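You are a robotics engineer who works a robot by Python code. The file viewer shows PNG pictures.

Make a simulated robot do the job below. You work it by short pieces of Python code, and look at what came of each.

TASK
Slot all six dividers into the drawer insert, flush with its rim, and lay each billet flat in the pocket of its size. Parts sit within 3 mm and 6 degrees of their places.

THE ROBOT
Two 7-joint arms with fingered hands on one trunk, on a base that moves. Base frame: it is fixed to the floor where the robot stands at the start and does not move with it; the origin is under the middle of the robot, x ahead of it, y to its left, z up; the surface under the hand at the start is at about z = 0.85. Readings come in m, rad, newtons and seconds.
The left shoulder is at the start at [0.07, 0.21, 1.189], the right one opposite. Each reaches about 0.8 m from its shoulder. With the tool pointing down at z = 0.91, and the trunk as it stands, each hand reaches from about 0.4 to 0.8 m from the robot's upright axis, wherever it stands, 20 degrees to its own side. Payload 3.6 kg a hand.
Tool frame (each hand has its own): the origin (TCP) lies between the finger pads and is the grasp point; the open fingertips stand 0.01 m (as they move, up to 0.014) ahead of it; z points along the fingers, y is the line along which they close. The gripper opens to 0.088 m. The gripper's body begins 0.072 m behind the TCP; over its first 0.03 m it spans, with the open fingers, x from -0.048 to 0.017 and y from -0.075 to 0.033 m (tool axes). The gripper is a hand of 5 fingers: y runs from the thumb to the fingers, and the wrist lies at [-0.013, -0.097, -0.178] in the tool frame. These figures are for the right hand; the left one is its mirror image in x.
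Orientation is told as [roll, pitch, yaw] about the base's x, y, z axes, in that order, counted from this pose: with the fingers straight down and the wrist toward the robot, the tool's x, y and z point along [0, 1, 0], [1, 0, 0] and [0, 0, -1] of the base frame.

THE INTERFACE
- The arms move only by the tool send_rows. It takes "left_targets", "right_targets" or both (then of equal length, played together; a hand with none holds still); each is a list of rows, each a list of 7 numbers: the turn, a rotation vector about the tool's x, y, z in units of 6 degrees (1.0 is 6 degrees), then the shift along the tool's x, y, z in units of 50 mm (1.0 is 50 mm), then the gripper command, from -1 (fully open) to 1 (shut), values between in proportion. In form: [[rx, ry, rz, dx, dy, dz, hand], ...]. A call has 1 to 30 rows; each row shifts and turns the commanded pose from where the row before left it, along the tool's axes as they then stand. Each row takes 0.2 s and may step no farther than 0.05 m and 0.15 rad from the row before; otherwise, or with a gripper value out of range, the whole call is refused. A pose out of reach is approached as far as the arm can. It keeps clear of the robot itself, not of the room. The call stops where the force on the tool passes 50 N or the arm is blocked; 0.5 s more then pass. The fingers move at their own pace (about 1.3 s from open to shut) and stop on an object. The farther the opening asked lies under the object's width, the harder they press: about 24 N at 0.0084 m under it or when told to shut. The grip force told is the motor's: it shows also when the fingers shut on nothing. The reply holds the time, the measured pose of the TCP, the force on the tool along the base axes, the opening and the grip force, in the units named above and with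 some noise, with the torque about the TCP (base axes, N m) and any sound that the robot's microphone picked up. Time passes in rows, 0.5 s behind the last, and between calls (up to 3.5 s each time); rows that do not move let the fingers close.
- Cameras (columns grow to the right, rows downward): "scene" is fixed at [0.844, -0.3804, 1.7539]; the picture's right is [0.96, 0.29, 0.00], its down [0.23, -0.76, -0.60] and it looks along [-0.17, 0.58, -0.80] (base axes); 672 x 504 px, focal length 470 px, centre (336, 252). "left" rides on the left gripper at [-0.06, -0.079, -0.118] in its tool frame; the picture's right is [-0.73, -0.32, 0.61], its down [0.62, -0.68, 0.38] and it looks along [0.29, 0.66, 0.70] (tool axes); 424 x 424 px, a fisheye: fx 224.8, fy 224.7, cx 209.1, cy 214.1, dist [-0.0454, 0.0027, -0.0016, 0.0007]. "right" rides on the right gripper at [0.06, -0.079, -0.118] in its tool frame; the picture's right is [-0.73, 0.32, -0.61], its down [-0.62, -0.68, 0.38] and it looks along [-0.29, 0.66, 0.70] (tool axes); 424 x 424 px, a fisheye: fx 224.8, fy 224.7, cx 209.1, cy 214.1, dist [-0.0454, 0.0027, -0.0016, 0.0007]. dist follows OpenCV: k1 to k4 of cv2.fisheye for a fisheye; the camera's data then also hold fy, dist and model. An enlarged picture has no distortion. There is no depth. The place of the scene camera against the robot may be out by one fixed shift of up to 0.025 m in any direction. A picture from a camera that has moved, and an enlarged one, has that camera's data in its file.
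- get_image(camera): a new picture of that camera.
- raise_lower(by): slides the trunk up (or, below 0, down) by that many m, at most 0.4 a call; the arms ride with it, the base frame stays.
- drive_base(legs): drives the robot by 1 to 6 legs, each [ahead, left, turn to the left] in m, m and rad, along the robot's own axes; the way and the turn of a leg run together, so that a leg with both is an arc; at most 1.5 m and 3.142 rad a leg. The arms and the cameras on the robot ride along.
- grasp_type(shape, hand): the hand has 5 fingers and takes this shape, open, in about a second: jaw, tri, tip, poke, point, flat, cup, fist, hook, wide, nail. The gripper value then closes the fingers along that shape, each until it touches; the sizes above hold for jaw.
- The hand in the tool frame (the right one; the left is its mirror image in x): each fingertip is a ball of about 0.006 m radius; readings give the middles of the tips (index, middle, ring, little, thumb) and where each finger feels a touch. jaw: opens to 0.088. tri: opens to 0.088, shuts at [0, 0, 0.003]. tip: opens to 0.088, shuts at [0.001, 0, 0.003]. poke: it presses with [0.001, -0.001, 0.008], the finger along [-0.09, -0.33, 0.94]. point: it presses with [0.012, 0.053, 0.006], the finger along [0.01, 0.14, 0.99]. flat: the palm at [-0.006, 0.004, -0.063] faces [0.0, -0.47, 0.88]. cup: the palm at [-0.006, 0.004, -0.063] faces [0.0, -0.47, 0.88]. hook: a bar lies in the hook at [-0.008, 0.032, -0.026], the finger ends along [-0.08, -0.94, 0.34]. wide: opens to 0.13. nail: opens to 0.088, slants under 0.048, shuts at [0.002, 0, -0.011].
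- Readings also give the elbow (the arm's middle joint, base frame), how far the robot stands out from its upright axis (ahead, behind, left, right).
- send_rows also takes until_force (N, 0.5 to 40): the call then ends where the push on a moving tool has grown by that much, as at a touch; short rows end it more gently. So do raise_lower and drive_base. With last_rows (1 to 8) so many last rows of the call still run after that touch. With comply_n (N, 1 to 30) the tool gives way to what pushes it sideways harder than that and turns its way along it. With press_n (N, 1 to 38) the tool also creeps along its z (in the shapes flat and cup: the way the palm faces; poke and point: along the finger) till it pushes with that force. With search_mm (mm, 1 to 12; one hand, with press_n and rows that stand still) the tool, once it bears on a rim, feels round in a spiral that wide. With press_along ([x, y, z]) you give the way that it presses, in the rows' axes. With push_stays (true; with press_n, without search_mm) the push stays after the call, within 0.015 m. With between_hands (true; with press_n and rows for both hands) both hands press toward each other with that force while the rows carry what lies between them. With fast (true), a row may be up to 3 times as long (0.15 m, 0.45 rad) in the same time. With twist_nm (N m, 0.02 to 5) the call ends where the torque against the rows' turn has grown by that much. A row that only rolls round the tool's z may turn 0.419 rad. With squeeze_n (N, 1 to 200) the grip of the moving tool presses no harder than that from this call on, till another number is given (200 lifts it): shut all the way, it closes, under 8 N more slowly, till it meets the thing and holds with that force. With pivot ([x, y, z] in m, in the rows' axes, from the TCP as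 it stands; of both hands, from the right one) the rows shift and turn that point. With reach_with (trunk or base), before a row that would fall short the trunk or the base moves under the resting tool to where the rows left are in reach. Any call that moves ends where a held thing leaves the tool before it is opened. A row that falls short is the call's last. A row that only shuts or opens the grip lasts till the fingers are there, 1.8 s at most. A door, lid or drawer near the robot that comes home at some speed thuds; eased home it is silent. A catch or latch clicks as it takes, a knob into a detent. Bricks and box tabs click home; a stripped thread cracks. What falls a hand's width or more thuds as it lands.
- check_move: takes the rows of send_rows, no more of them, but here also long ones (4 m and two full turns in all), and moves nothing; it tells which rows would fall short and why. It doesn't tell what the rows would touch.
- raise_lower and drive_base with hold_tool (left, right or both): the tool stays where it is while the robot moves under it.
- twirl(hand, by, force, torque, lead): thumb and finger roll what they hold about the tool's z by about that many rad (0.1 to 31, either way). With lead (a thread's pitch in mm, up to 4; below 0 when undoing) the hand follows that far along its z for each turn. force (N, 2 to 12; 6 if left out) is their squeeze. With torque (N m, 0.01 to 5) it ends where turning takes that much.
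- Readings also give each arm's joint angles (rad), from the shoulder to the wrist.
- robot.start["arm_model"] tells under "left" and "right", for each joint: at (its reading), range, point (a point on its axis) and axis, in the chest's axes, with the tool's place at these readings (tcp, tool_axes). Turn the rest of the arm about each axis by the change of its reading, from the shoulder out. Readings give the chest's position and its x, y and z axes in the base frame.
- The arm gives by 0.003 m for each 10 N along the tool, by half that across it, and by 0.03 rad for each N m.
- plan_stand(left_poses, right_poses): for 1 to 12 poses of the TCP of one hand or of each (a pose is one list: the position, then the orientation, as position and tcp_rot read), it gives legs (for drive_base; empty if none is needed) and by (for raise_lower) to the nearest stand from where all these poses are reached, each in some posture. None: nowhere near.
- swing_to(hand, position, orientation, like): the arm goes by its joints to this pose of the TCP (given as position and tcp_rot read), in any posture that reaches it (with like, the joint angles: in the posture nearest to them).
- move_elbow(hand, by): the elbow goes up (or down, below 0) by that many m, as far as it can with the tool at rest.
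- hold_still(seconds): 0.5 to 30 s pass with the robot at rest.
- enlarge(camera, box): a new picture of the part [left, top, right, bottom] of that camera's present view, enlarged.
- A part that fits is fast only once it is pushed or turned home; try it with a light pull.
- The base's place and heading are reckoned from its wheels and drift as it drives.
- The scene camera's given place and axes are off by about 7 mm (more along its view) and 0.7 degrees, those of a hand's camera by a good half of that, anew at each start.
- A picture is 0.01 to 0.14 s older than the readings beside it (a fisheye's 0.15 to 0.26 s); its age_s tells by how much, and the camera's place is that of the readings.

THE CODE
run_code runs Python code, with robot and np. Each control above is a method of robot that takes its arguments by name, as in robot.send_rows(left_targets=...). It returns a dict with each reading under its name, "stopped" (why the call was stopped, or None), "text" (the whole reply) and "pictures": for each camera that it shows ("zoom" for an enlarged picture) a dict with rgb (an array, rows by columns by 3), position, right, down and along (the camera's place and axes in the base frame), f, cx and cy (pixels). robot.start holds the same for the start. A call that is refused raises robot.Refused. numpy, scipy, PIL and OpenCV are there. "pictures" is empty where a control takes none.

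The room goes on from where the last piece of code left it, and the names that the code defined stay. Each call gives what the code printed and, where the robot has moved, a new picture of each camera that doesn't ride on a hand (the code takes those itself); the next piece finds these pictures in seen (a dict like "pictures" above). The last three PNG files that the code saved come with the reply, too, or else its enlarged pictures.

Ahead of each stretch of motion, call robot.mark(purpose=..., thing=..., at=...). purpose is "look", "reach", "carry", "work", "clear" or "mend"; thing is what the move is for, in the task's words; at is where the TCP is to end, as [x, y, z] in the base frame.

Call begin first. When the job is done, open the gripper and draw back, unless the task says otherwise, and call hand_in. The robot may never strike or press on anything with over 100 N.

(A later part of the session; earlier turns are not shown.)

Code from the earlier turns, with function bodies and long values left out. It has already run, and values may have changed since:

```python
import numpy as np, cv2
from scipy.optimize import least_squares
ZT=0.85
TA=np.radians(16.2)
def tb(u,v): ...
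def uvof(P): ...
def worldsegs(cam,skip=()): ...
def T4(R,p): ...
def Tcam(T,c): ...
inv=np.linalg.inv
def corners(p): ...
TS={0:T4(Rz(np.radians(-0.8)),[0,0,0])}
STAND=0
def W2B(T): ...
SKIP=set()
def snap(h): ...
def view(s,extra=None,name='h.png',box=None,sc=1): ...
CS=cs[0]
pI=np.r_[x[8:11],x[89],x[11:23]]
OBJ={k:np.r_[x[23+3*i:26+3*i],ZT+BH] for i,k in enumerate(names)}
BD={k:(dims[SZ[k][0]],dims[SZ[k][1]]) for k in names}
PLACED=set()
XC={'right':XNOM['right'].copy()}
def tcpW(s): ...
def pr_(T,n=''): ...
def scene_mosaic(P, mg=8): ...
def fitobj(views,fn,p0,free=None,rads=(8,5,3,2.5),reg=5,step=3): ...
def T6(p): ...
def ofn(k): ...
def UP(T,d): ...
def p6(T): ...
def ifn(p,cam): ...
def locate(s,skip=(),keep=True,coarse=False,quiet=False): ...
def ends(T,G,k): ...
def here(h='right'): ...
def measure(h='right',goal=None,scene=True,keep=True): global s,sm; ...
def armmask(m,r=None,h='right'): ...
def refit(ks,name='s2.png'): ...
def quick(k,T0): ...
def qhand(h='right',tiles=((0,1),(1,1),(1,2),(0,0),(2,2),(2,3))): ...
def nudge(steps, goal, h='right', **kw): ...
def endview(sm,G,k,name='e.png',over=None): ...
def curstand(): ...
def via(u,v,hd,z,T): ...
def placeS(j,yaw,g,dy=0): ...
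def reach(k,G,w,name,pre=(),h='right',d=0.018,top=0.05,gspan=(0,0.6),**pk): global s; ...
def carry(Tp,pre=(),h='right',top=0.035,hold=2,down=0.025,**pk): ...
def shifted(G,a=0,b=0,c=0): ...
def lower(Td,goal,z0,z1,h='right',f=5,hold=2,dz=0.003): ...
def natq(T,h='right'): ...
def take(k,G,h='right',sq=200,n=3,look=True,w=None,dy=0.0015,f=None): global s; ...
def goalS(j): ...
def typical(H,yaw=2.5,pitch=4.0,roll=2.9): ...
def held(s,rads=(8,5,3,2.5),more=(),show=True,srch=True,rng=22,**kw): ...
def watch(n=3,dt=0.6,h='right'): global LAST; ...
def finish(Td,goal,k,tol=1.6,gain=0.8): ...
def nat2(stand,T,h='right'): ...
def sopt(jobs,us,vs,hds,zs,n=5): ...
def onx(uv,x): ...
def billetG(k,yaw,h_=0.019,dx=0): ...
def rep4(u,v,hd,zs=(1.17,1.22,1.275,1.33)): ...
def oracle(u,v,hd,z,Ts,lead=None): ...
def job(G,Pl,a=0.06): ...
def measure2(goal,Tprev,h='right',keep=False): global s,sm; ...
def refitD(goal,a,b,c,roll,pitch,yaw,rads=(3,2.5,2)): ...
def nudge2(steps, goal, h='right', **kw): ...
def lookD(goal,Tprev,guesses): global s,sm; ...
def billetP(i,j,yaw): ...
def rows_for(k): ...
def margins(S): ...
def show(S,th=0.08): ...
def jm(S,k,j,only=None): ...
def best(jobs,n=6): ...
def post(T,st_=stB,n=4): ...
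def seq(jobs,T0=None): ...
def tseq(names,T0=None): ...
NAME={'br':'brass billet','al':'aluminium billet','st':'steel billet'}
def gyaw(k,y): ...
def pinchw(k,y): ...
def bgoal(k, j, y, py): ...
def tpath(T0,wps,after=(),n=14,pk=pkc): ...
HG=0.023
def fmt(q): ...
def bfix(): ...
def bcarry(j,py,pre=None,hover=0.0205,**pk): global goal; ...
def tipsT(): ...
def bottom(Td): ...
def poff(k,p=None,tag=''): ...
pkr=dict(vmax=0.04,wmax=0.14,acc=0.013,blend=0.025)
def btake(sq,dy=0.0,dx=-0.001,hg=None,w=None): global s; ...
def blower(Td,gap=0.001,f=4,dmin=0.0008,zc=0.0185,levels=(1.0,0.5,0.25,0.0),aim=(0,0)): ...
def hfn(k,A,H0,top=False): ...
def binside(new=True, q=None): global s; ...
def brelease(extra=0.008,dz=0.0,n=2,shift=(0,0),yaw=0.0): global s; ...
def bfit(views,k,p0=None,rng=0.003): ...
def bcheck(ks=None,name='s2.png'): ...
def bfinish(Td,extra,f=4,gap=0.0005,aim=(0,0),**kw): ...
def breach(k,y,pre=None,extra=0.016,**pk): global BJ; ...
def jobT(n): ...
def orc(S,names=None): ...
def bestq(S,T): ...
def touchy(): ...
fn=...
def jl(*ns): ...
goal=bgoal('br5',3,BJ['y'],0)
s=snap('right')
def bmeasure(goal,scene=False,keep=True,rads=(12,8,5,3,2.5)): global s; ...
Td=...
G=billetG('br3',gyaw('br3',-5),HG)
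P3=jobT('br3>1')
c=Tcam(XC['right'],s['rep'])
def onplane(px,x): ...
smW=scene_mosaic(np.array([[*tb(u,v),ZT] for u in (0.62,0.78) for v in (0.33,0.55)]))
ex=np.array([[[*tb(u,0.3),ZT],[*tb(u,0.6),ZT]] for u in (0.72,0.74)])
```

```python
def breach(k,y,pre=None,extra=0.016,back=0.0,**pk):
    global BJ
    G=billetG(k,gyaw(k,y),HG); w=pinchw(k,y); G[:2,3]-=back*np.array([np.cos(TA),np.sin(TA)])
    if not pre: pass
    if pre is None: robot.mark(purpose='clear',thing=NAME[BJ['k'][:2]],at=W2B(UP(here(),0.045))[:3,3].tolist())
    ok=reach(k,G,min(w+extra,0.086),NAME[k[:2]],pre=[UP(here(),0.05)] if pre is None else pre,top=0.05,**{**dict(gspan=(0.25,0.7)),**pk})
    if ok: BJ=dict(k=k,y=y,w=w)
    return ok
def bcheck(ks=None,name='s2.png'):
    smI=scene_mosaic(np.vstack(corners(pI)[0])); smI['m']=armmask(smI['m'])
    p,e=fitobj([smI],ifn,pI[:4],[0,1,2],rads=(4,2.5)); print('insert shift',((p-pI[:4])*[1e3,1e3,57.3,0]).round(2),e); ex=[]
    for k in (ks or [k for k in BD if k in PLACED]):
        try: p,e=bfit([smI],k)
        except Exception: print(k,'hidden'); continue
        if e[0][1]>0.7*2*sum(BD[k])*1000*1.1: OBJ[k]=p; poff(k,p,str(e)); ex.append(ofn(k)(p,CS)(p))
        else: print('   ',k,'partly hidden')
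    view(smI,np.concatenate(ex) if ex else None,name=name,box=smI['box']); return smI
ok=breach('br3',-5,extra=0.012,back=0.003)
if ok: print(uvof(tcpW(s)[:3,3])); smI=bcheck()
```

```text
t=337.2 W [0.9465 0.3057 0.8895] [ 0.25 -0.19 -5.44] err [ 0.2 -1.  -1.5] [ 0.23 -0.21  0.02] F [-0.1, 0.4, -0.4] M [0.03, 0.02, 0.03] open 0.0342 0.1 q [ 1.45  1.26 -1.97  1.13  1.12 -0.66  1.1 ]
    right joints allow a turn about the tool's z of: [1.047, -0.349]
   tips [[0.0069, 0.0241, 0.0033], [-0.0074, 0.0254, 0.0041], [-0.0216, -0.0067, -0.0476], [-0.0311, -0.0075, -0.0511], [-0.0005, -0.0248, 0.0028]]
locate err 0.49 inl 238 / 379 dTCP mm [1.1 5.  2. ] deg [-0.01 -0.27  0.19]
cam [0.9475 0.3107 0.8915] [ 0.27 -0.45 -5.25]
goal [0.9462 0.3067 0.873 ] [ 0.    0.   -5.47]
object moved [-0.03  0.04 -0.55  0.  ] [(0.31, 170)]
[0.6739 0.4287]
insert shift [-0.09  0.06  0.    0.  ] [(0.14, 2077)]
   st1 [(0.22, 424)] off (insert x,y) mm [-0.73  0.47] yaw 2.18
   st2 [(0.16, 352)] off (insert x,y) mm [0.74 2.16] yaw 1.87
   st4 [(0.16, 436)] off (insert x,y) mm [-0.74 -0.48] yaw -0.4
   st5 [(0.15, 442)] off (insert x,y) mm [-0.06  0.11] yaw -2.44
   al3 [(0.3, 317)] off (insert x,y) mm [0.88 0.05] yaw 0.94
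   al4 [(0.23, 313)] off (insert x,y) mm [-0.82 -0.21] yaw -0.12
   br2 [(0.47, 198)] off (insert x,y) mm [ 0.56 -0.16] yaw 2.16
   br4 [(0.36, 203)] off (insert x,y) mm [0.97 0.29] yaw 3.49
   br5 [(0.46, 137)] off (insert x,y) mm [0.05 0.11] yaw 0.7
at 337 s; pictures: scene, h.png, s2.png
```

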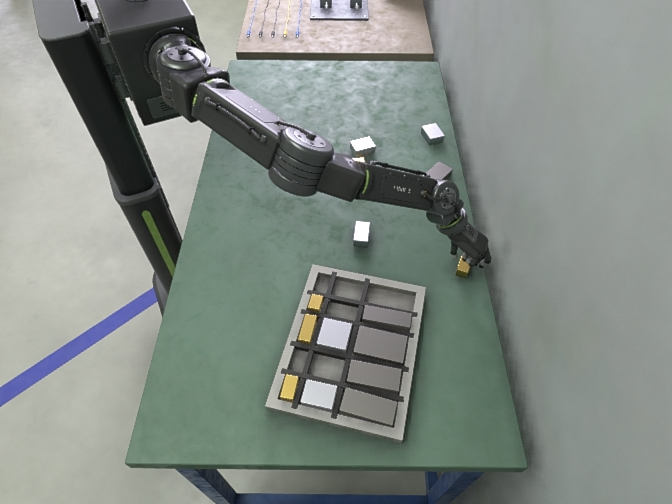

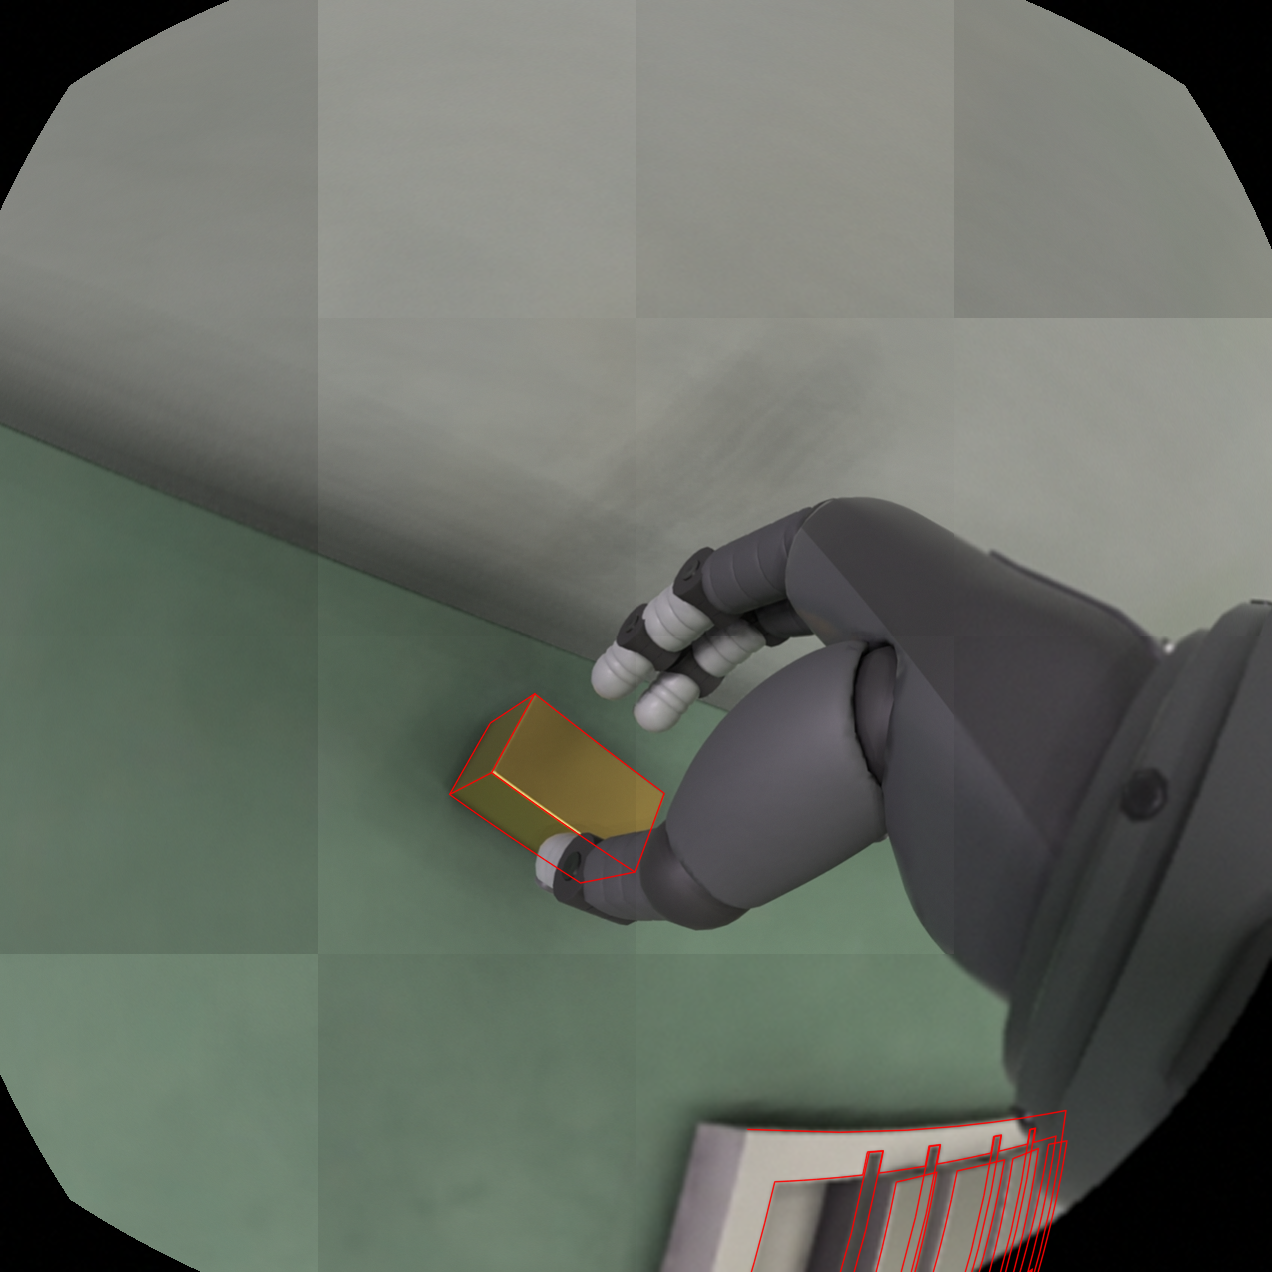

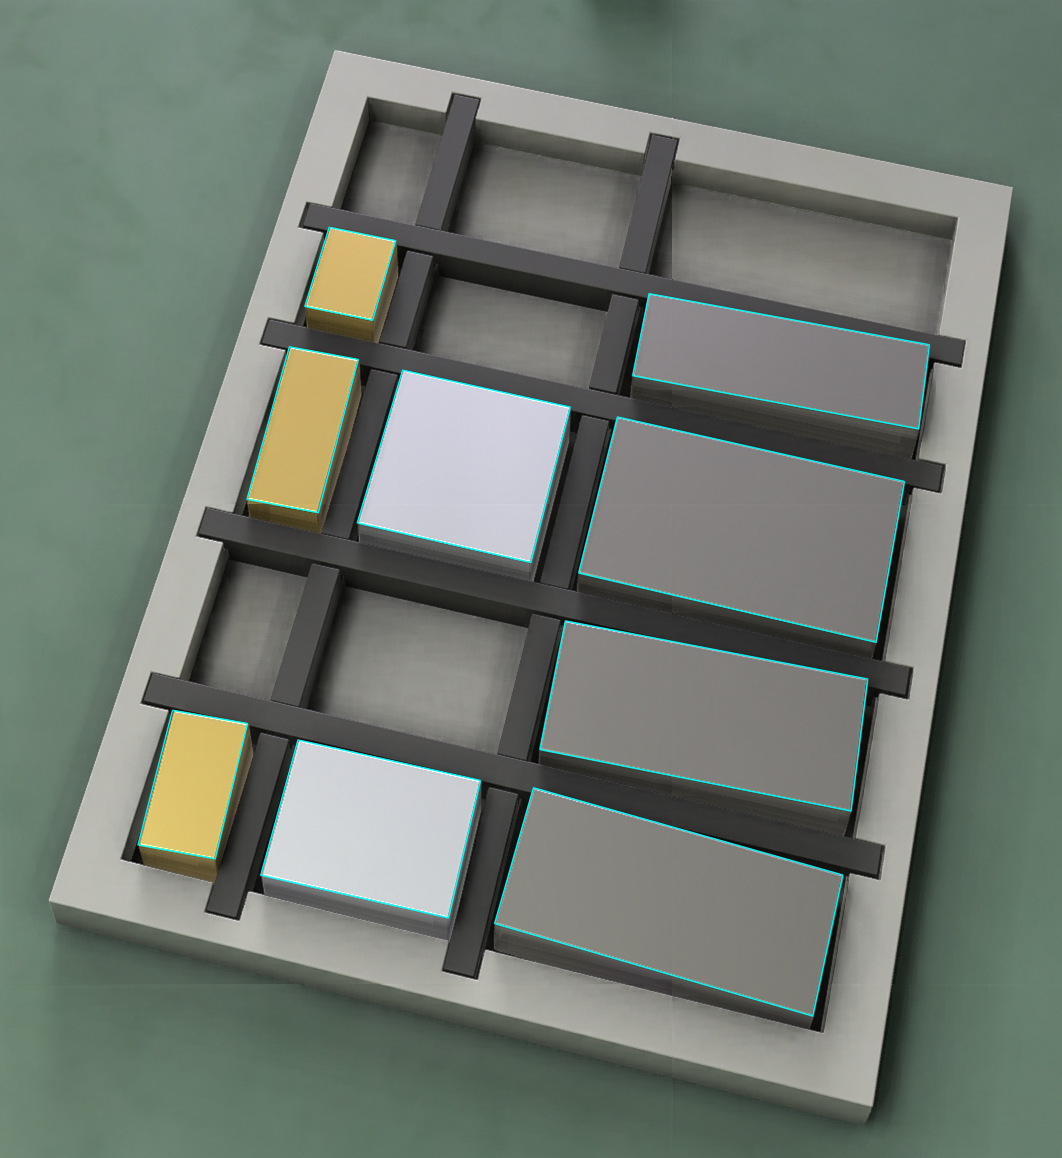

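```python
import inspect
print(BD['br3'])
ok=btake(12,dx=-0.0005,hg=0.0235); print(ok)
```

```text
(np.float64(0.045031618215604106), np.float64(0.024920030054481578))
t=338.6 W [0.9484 0.3021 0.8735] [-0.2   0.39 -6.36] err [ 0.7 -1.   0.5] [ 0.06 -0.07 -0.13] F [-0.2, -0.3, -0.2] M [0.01, 0.02, -0.02] open 0.0342 0.1 q [ 1.4   1.22 -1.97  1.07  1.14 -0.63  1.1 ]
    right joints allow a turn about the tool's z of: [1.047, -0.175]
t=340.3 W [0.9484 0.3024 0.8736] [-0.2   0.39 -6.25] err [ 0.7 -0.7  0.6] [ 0.06 -0.07 -0.01] F [-0.5, -0.3, 0.4] M [0.02, 0.0, 0.01] open 0.0177 12.1 q [ 1.4   1.22 -1.97  1.07  1.14 -0.63  1.1 ]
    right_touch: [[0.0078, 0.0116, 0.0045], [-0.0082, 0.0122, 0.0032], -, -, [0.0, -0.0128, 0.0031]]
    right joints allow a turn about the tool's z of: [1.047, -0.175]
   tips [[0.0071, 0.0148, 0.0035], [-0.0084, 0.0155, 0.0036], [-0.0208, -0.0058, -0.052], [-0.0304, -0.0069, -0.0567], [-0.0003, -0.0166, 0.0033]]
locate err 0.68 inl 112 / 220 dTCP mm [ 0.4  1.9 -2.4] deg [-0.46  0.71  0.08]
cam [0.9488 0.3043 0.8712] [-0.74  1.04 -6.17]
goal [0.949  0.3071 0.8735] [ 0.    0.   -6.02]
on table [(0.51, 195)] moved [-1.78 -0.8  -1.76  0.  ] in hand [ 2.2 -1.9 -3.5] | free fit [(0.1, 193)] rot [ 1.2  0.3 -1.1] mm [-0.3  0.7  0.9]
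True
at 340 s; pictures: scene, h.png
```

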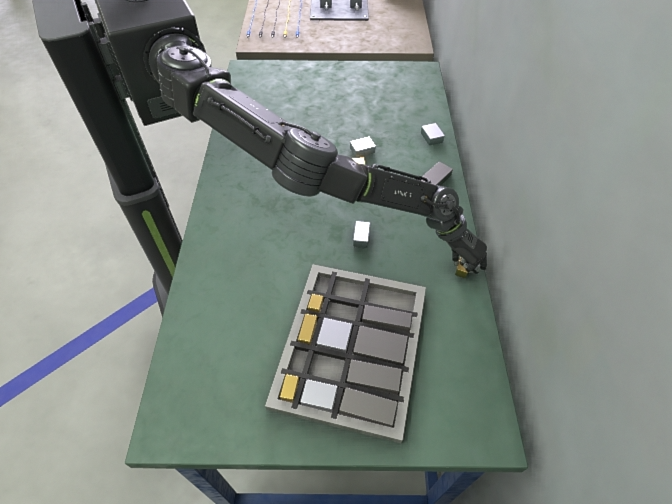

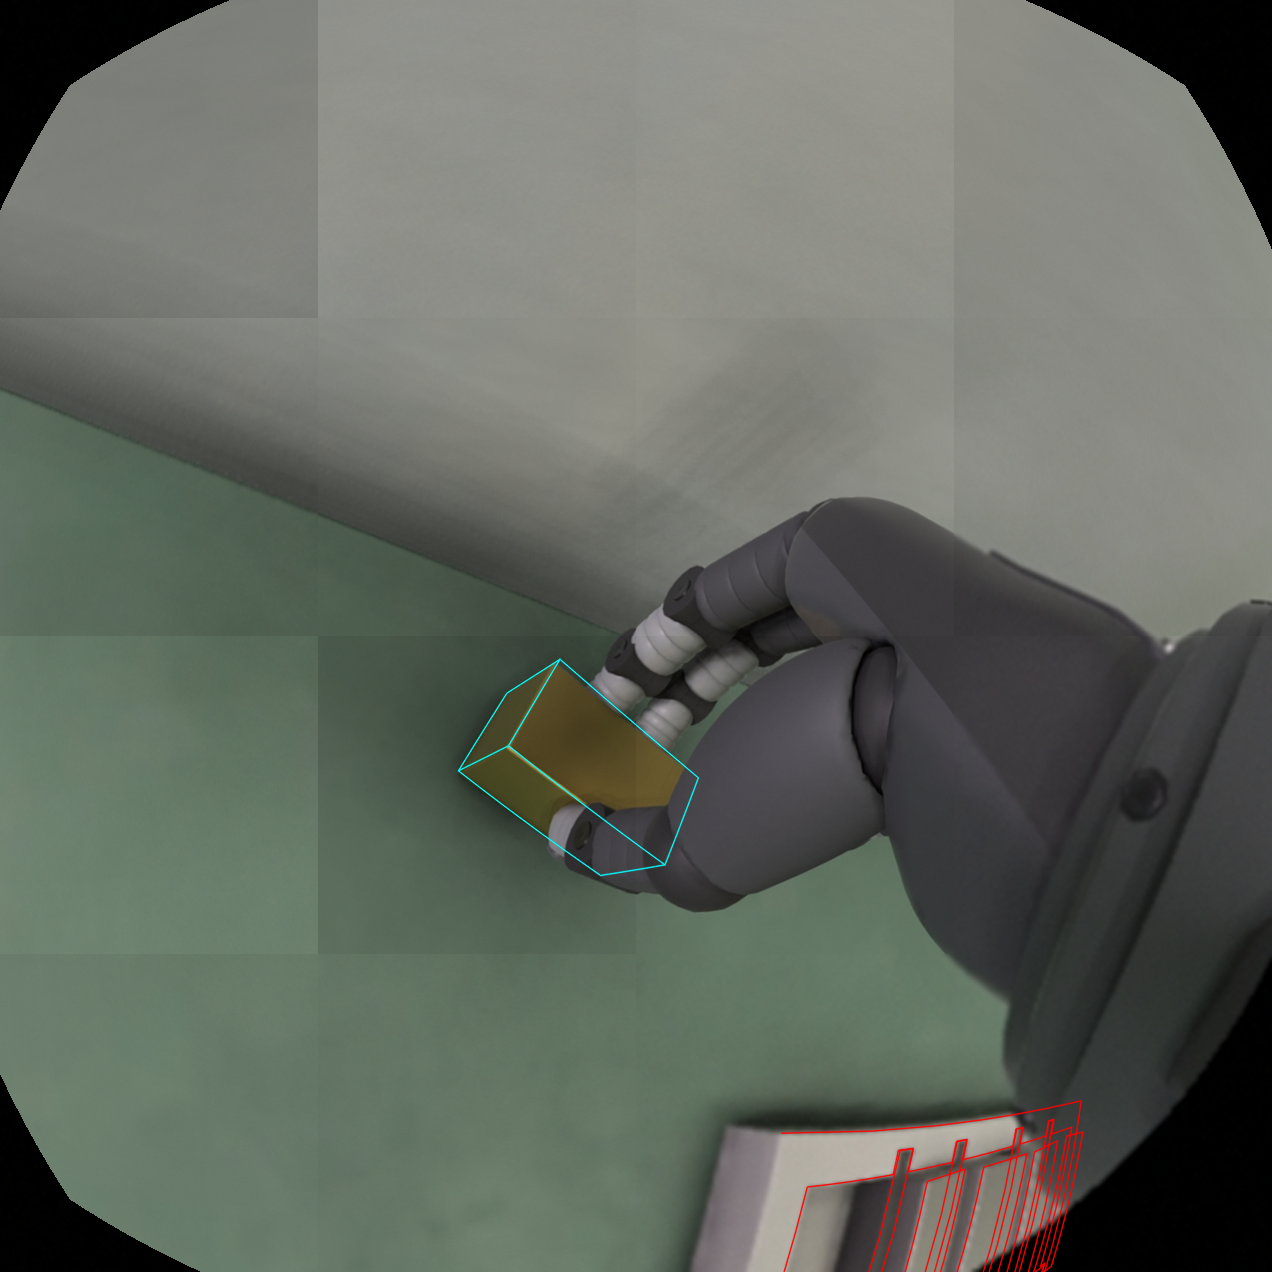

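```python
s=snap('right'); pr_(tcpW(s),'cam'); bfix(); print(touchy())
fn,pose=hfn('br3',tcpW(s),BJ['H0']); view(s,fn(np.zeros(6),s['cam'])(np.zeros(6)))
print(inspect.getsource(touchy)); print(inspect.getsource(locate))
```

```text
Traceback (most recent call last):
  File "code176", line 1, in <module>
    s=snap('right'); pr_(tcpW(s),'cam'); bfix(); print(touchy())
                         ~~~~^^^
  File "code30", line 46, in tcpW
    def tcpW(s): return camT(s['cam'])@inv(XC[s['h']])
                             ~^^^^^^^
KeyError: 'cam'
at 340 s; pictures: 2690_zoom.png, 2691_zoom.png, 2692_zoom.png
```

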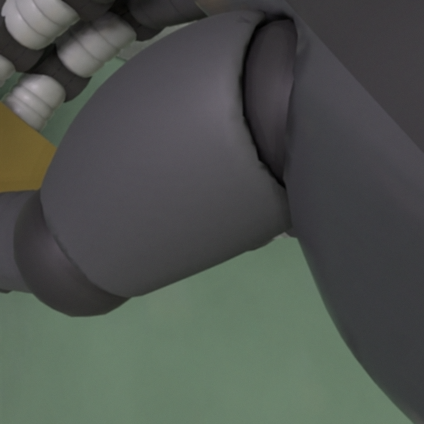

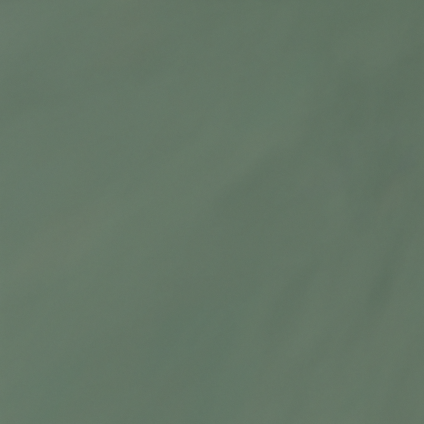

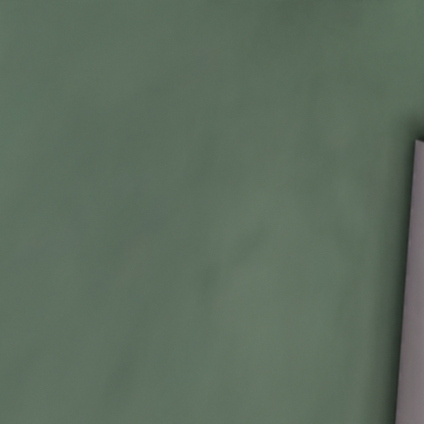

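```python
def armcam(s): s['cam']=Tcam(TS[STAND]@s['tcp']@XC[s['h']],s['rep'])
armcam(s); pr_(tcpW(s),'cam'); bfix(); print(touchy())
fn,pose=hfn('br3',tcpW(s),BJ['H0']); view(s,fn(np.zeros(6),s['cam'])(np.zeros(6)))
```

```text
cam [0.9484 0.3024 0.8736] [-0.2   0.39 -6.25]
on table [(1.04, 107)] moved [-0.45  0.48 -0.72  0.  ] in hand [ 5.7 -0.4 -1.1] | free fit [(0.13, 126)] rot [ -0.6 -11.    5.4] mm [-0.  -1.7 -3.1]
0.00010000000000000015
Traceback (most recent call last):
  File "code178", line 3, in <module>
    fn,pose=hfn('br3',tcpW(s),BJ['H0']); view(s,fn(np.zeros(6),s['cam'])(np.zeros(6)))
                                         ~~~~^^^^^^^^^^^^^^^^^^^^^^^^^^^^^^^^^^^^^^^^^
  File "code28", line 18, in view
    draw(o_,s['cam'],s['segs'],off=off,sc=sc)
                     ~^^^^^^^^
KeyError: 'segs'
at 340 s; pictures: none, as the robot has not moved
```

```python
s['segs']=worldsegs(s['cam'],SKIP)
A=tcpW(s); k='br3'; res=[]
for dx in (-0.002,0,0.002,0.004):
  for dy in (-0.001,0.001):
    p0=p6(A@T4(np.eye(3),[dx,dy,-0.0011]))[:4]; p0[2]=OBJ[k][2]-0.03; p0[3]=OBJ[k][3]
    p,e=fitobj([s],ofn(k),p0,[0,1,2],rads=(8,5,3,2.5),step=2); H0=inv(A)@T6(p)
    fn,pose=hfn(k,A,H0); q,e6=fitobj([s],fn,np.zeros(6),rads=(3,2.5),step=2)
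    print(e,(H0[:3,3]*1e3).round(1),e6,fmt(q), ((inv(A)@pose(q))[:3,3]*1e3).round(1)); res.append((e[0][1]/(0.4+e[0][0]),p))
print(OBJ[k],p6(A))
```

```text
[(0.37, 80)] [-0.1 -0.5 -1.1] [(0.05, 86)] rot [ 1.4 -3.3  1.2] mm [-0.   0.7  0.6] [ 0.1  0.3 -0.4]
[(0.47, 81)] [-0.2 -0.5 -1.1] [(0.05, 85)] rot [ 1.4 -2.9  1.1] mm [-0.1  0.8  0.8] [-0.1  0.4 -0.3]
[(0.44, 209)] [ 1.9 -0.5 -1.1] [(0.07, 204)] rot [ 1.4 -0.4 -0.4] mm [-0.4  1.3  1.7] [1.5 0.9 0.7]
[(0.44, 209)] [ 1.9 -0.5 -1.1] [(0.07, 204)] rot [ 1.4 -0.4 -0.4] mm [-0.4  1.3  1.7] [1.5 0.9 0.7]
[(0.44, 209)] [ 1.9 -0.5 -1.1] [(0.07, 204)] rot [ 1.4 -0.4 -0.4] mm [-0.4  1.3  1.7] [1.5 0.9 0.7]
[(0.44, 209)] [ 1.9 -0.5 -1.1] [(0.07, 204)] rot [ 1.4 -0.4 -0.4] mm [-0.4  1.3  1.7] [1.5 0.9 0.7]
[(0.43, 209)] [ 1.9 -0.5 -1.1] [(0.07, 204)] rot [ 1.4 -0.4 -0.4] mm [-0.4  1.3  1.7] [1.5 0.9 0.7]
[(0.44, 209)] [ 1.9 -0.5 -1.1] [(0.06, 204)] rot [ 1.4 -0.4 -0.4] mm [-0.4  1.3  1.7] [1.5 0.9 0.7]
[0.9491 0.3076 1.4658 0.8747] [ 0.9484  0.3024  1.4618  0.8736 -3.1349  0.0036]
at 340 s; pictures: none, as the robot has not moved
```

```python
OBJ['br3']=max(res,key=lambda t:t[0])[1]; bfix()
if bcarry(1,0): Td=bmeasure(goal); b=bottom(Td)
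```

```text
on table [(0.44, 209)] moved [-0.    0.    0.01  0.  ] in hand [ 1.9 -0.5 -1.1] | free fit [(0.07, 204)] rot [ 1.4 -0.4 -0.4] mm [-0.4  1.3  1.7]
rows 19
t=345.4 W [ 0.6601 -0.025   0.8982] [-0.32  0.44  4.18] err [-0.7  0.7 -1. ] [-0.12  0.05 -0.  ] F [-0.3, -0.3, -1.4] M [-0.01, -0.02, -0.02] open 0.0163 12.0 q [ 1.53  2.46 -2.04  1.65  1.77 -0.45 -0.31]
    right_touch: [[0.0072, 0.012, 0.0029], [-0.0066, 0.0128, 0.0035], -, -, [-0.0014, -0.0125, 0.0026]]
    right joints allow a turn about the tool's z of: [0.0, -1.396]
locate err 0.46 inl 1264 / 2036 dTCP mm [-1.6 -0.5  1. ] deg [-0.12 -0.11 -0.03]
  5dof [(0.12, 146)] rot [ 3.2 -0.7 -2.1] mm [-0.5  0.7  1.8]
  6dof [(0.11, 220)] rot [ 2.  -0.2 -1.8] mm [-0.4  0.1  1.4]
hand cam mm [-0.01  1.64 18.75] deg [2.61 0.77 1.93]
cam [ 0.6585 -0.0255  0.8992] [-0.45  0.34  4.15]
   bottom (insert x,y) mm [-2.76 -0.36] height 18.8 tips over rim 18.0
at 345 s; pictures: scene, h.png
```

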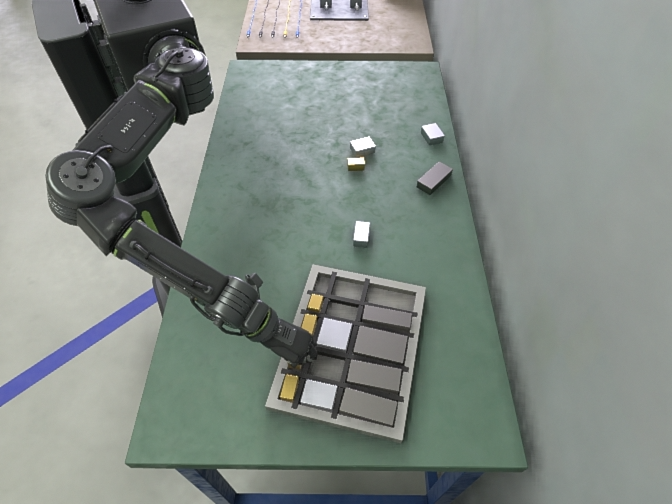

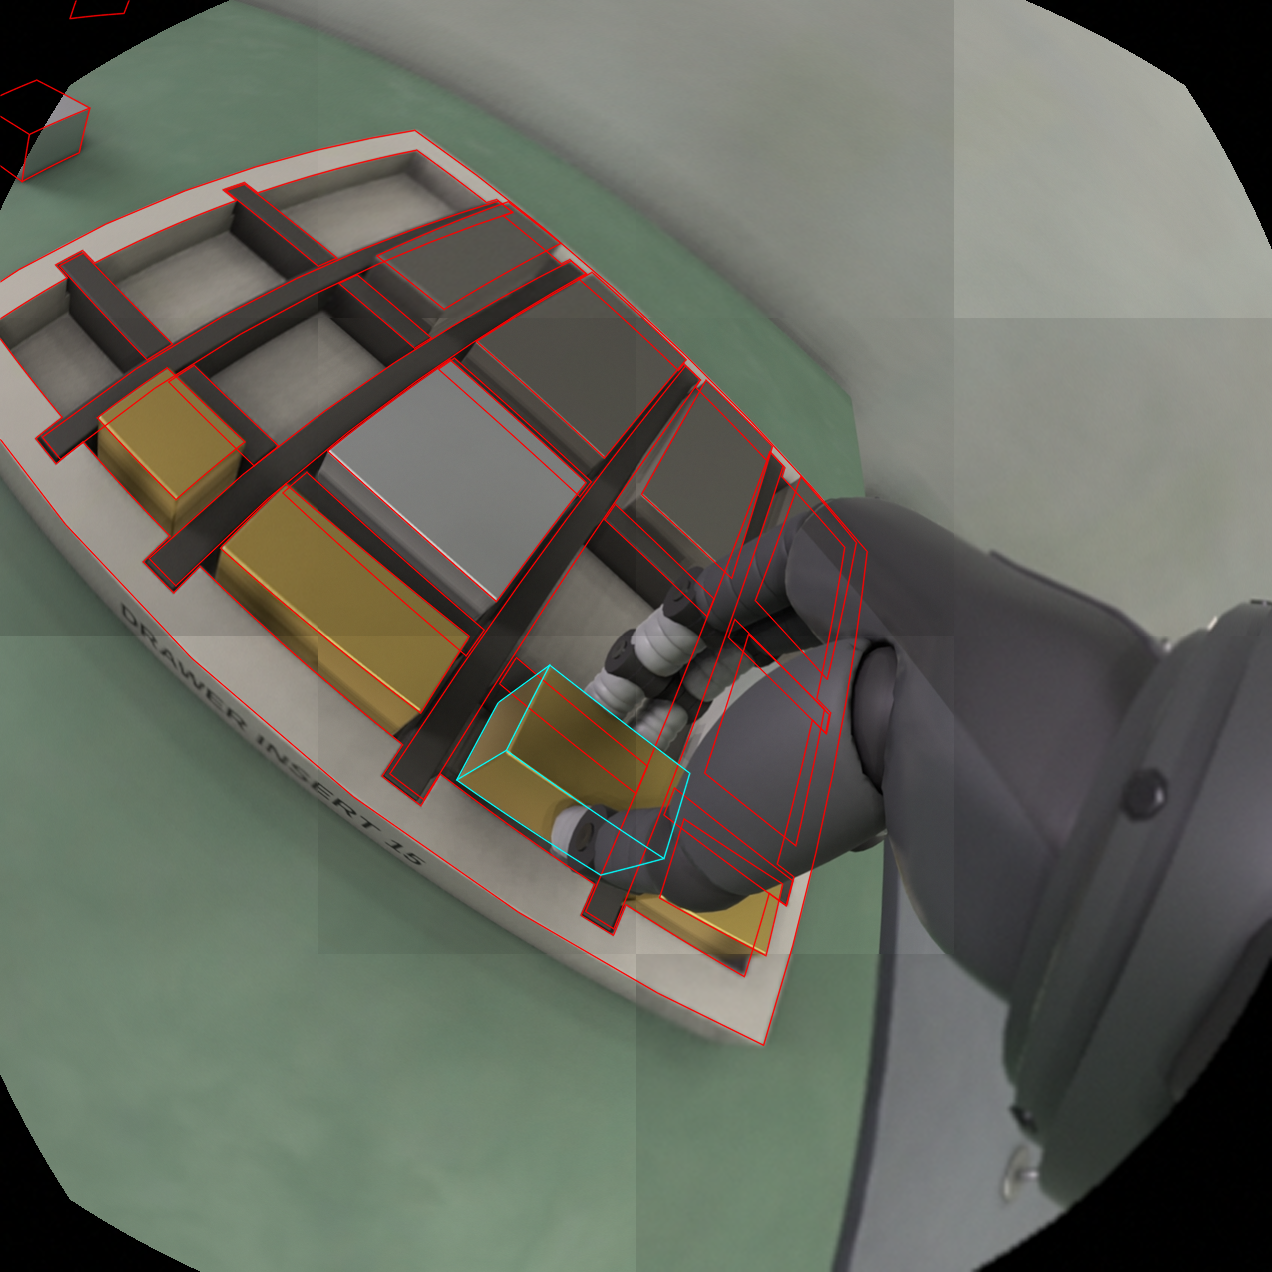

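```python
print(bfinish(Td,0.003,f=4,gap=0.002,aim=(-0.0003,0)))
```

```text
level 1.0 drop mm 3.4
t=347.1 W [ 0.6609 -0.0262  0.8833] [ 0.48 -2.54  2.29] err [-1.1 -0.5 -0.5] [-0.07 -0.32  0.06] F [-0.1, 0.4, -2.1] M [0.01, 0.04, 0.02] open 0.0163 12.1 q [ 1.56  2.46 -2.1   1.63  1.8  -0.35 -0.33]
    right_touch: [[0.0068, 0.0116, 0.0039], [-0.0071, 0.0119, 0.0038], -, -, [-0.0009, -0.013, 0.003]]
    right joints allow a turn about the tool's z of: [0.0, -1.396]
locate err 0.4 inl 1359 / 2043 dTCP mm [-0.8  1.4  1.2] deg [-0.13  0.03 -0.03]
 unchanged:   bottom (insert x,y) mm [0.15 0.62] height 4.1 tips over rim 3.7
  top fit [(0.87, 87)] rot [ 2.7 -0.4 -5.1] mm [-0.2  0.4 -0.1]
   mm [0.88 0.13 5.85] deg [-0.23 -0.06  3.18]
   bottom (insert x,y) mm [-0.03  0.9 ] height 5.8 tips over rim 3.7
   bottom (insert x,y) mm [0.15 0.62] height 4.1 tips over rim 3.7
t=349.0 W [ 0.6602 -0.0273  0.8824] [ 0.48 -2.6   2.35] err [-1.8 -1.6 -1.4] [-0.07 -0.38  0.12] F [0.2, 0.9, -1.0] M [0.0, -0.02, -0.04] open 0.0272 0.1 q [ 1.56  2.46 -2.1   1.63  1.8  -0.36 -0.33]
    right joints allow a turn about the tool's z of: [0.0, -1.396]
   tips [[0.0061, 0.0205, 0.0032], [-0.0067, 0.0201, 0.0035], [-0.0006, -0.0209, 0.0029]]
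locate err 0.4 inl 1391 / 2071 dTCP mm [-0.8  1.8  1.7] deg [-0.14  0.07 -0.1 ]
   br3 [(0.09, 95)] off (insert x,y) mm [-0.08 -0.63] yaw 1.5
True
at 349 s; pictures: scene, h2.png
```

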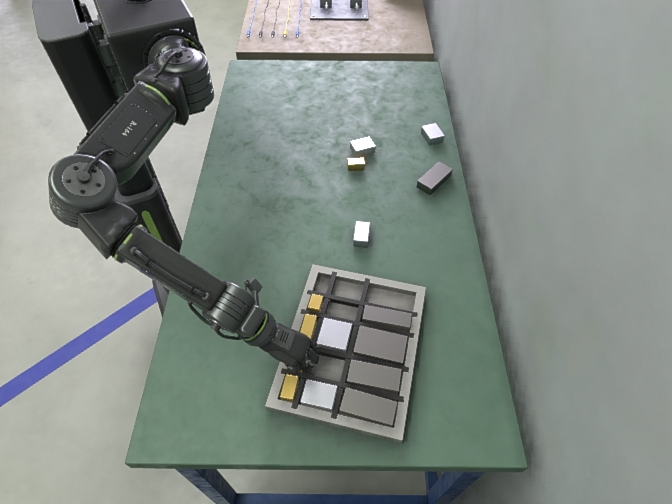

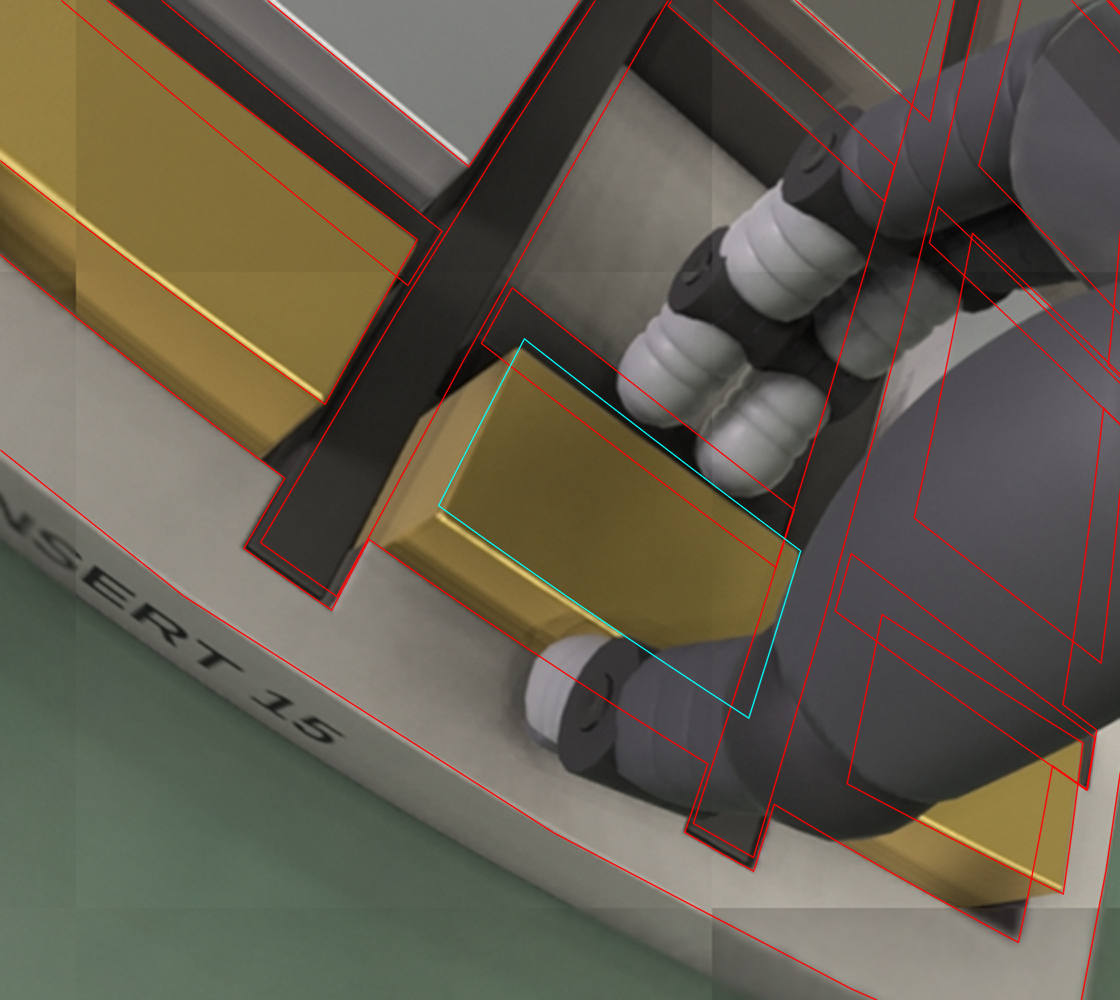

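```python
print({k:np.round(BD[k],4).tolist() for k in BD}); print(pinchw('al1',38))
print(breach('al1',38)); bcheck(['br3','br2','br4','st1','al3','al4']);
```

```text
{'st1': [0.1004, 0.045], 'st2': [0.1004, 0.0339], 'st3': [0.1004, 0.045], 'st4': [0.1004, 0.0603], 'st5': [0.1004, 0.045], 'al1': [0.0603, 0.045], 'al2': [0.0603, 0.045], 'al3': [0.0603, 0.045], 'al4': [0.0603, 0.0603], 'al5': [0.0603, 0.0339], 'br1': [0.045, 0.0249], 'br2': [0.0603, 0.0249], 'br3': [0.045, 0.0249], 'br4': [0.045, 0.0249], 'br5': [0.0339, 0.0249]}
0.060257833315252946
t=355.1 W [0.6168 0.6428 0.8905] [ 0.01 -0.26 37.59] err [-1.2  0.2 -0.5] [ 0.16 -0.2  -0.28] F [-0.4, 0.4, -0.5] M [0.01, 0.03, 0.02] open 0.0779 0.0 q [ 1.5   0.8  -2.    2.02  0.58 -1.13  1.68]
    right joints allow a turn about the tool's z of: [1.92, -0.873]
   tips [[0.008, 0.044, 0.0036], [-0.0065, 0.0439, 0.0029], [-0.0211, -0.0062, -0.047], [-0.0294, -0.0072, -0.0516], [0.0007, -0.0445, 0.0024]]
locate err 0.32 inl 278 / 395 dTCP mm [-1.6  6.9 -0.2] deg [0.13 0.11 0.07]
cam [0.6152 0.6498 0.8904] [ 0.18 -0.25 37.65]
goal [0.618  0.6426 0.873 ] [ 0.    0.   37.87]
object moved [ 0.06  0.01 -0.05  0.  ] [(0.24, 243)]
True
insert shift [-0.09  0.06  0.    0.  ] [(0.13, 2067)]
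   br3 [(0.34, 189)] off (insert x,y) mm [-1.1  -0.21] yaw 2.01
   br2 [(0.47, 198)] off (insert x,y) mm [ 0.56 -0.16] yaw 2.14
   br4 [(0.36, 203)] off (insert x,y) mm [0.97 0.29] yaw 3.49
   st1 [(0.21, 424)] off (insert x,y) mm [-0.63  0.47] yaw 2.18
   al3 [(0.3, 317)] off (insert x,y) mm [0.88 0.04] yaw 0.94
   al4 [(0.25, 312)] off (insert x,y) mm [-0.8  -0.21] yaw -0.13
at 355 s; pictures: scene, h.png, s2.png
```

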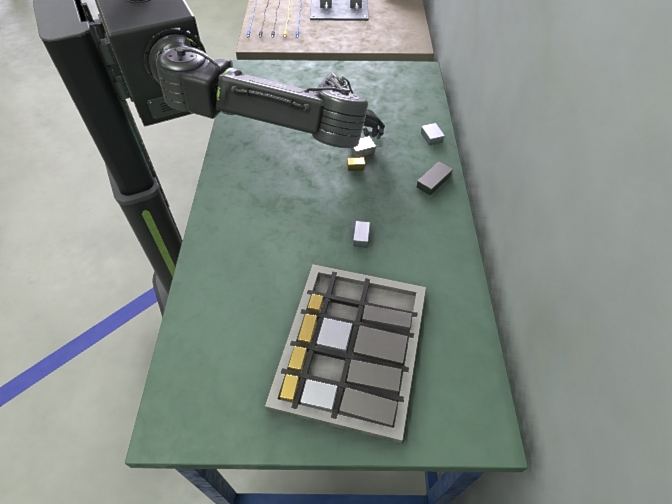

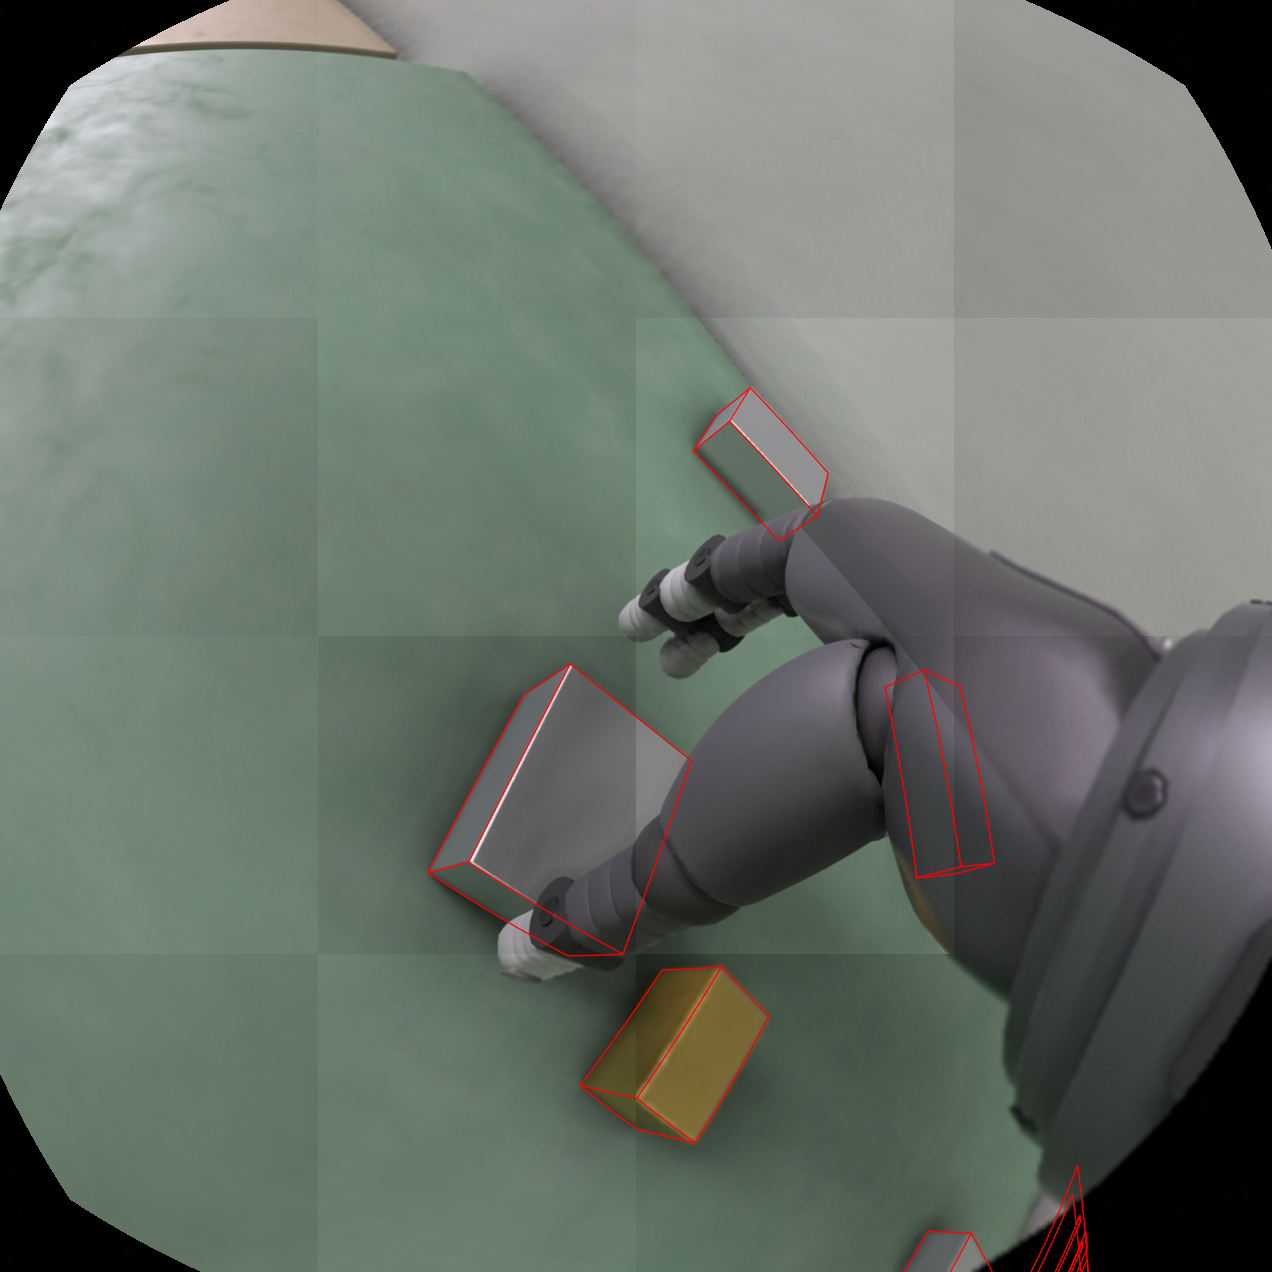

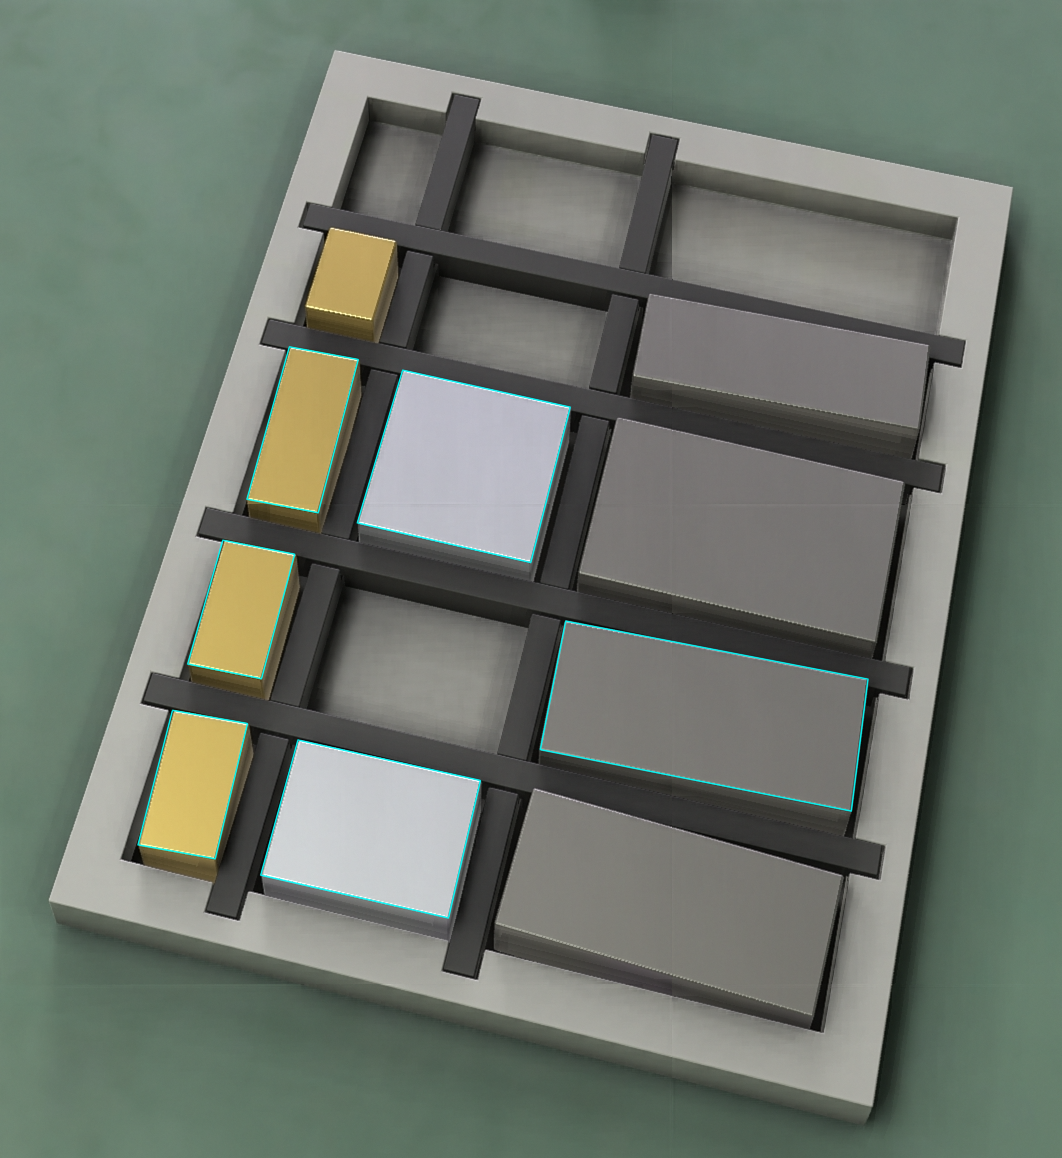

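```python
ok=btake(12,dx=-0.0005,hg=0.0235); print(ok, touchy())
```

```text
t=356.3 W [0.6208 0.6343 0.8726] [-0.05 -0.09 38.22] err [-0.3 -0.8 -1.5] [ 0.3  -0.19  0.18] F [0.2, -0.2, 0.6] M [0.01, 0.02, -0.03] open 0.0779 0.1 q [ 1.46  0.81 -2.01  2.01  0.54 -1.1   1.68]
    right joints allow a turn about the tool's z of: [1.92, -0.873]
t=358.5 W [0.6209 0.6342 0.8724] [-0.05 -0.03 38.1 ] err [-0.2 -0.9 -1.7] [ 0.27 -0.14  0.07] F [0.9, -0.5, 0.4] M [-0.01, 0.04, 0.05] open 0.0567 12.0 q [ 1.46  0.81 -2.01  2.01  0.54 -1.1   1.68]
    right_touch: [[0.0077, 0.029, 0.0027], [-0.0074, 0.0277, 0.0023], -, -, [0.0002, -0.0317, 0.0042]]
    right joints allow a turn about the tool's z of: [1.92, -0.873]
   tips [[0.0073, 0.0315, 0.0033], [-0.0078, 0.0318, 0.003], [-0.0207, -0.0052, -0.0532], [-0.0297, -0.0065, -0.0573], [0.0004, -0.0353, 0.0033]]
locate err 0.53 inl 170 / 263 dTCP mm [-1.6  6.2  3.2] deg [1.08 0.8  0.06]
cam [0.6193 0.6404 0.8757] [ 1.29 -0.06 38.16]
goal [0.6183 0.6422 0.8735] [ 0.    0.   37.82]
on table [(0.6, 338)] moved [-0.05 -1.23 -0.51  0.  ] in hand [ 1.6 -0.4  1. ] | free fit [(0.11, 337)] rot [-0.2  1.1 -0.1] mm [ 0.2 -0.2 -0.3]
True -0.0011249999999999993
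at 359 s; pictures: scene, h.png
```

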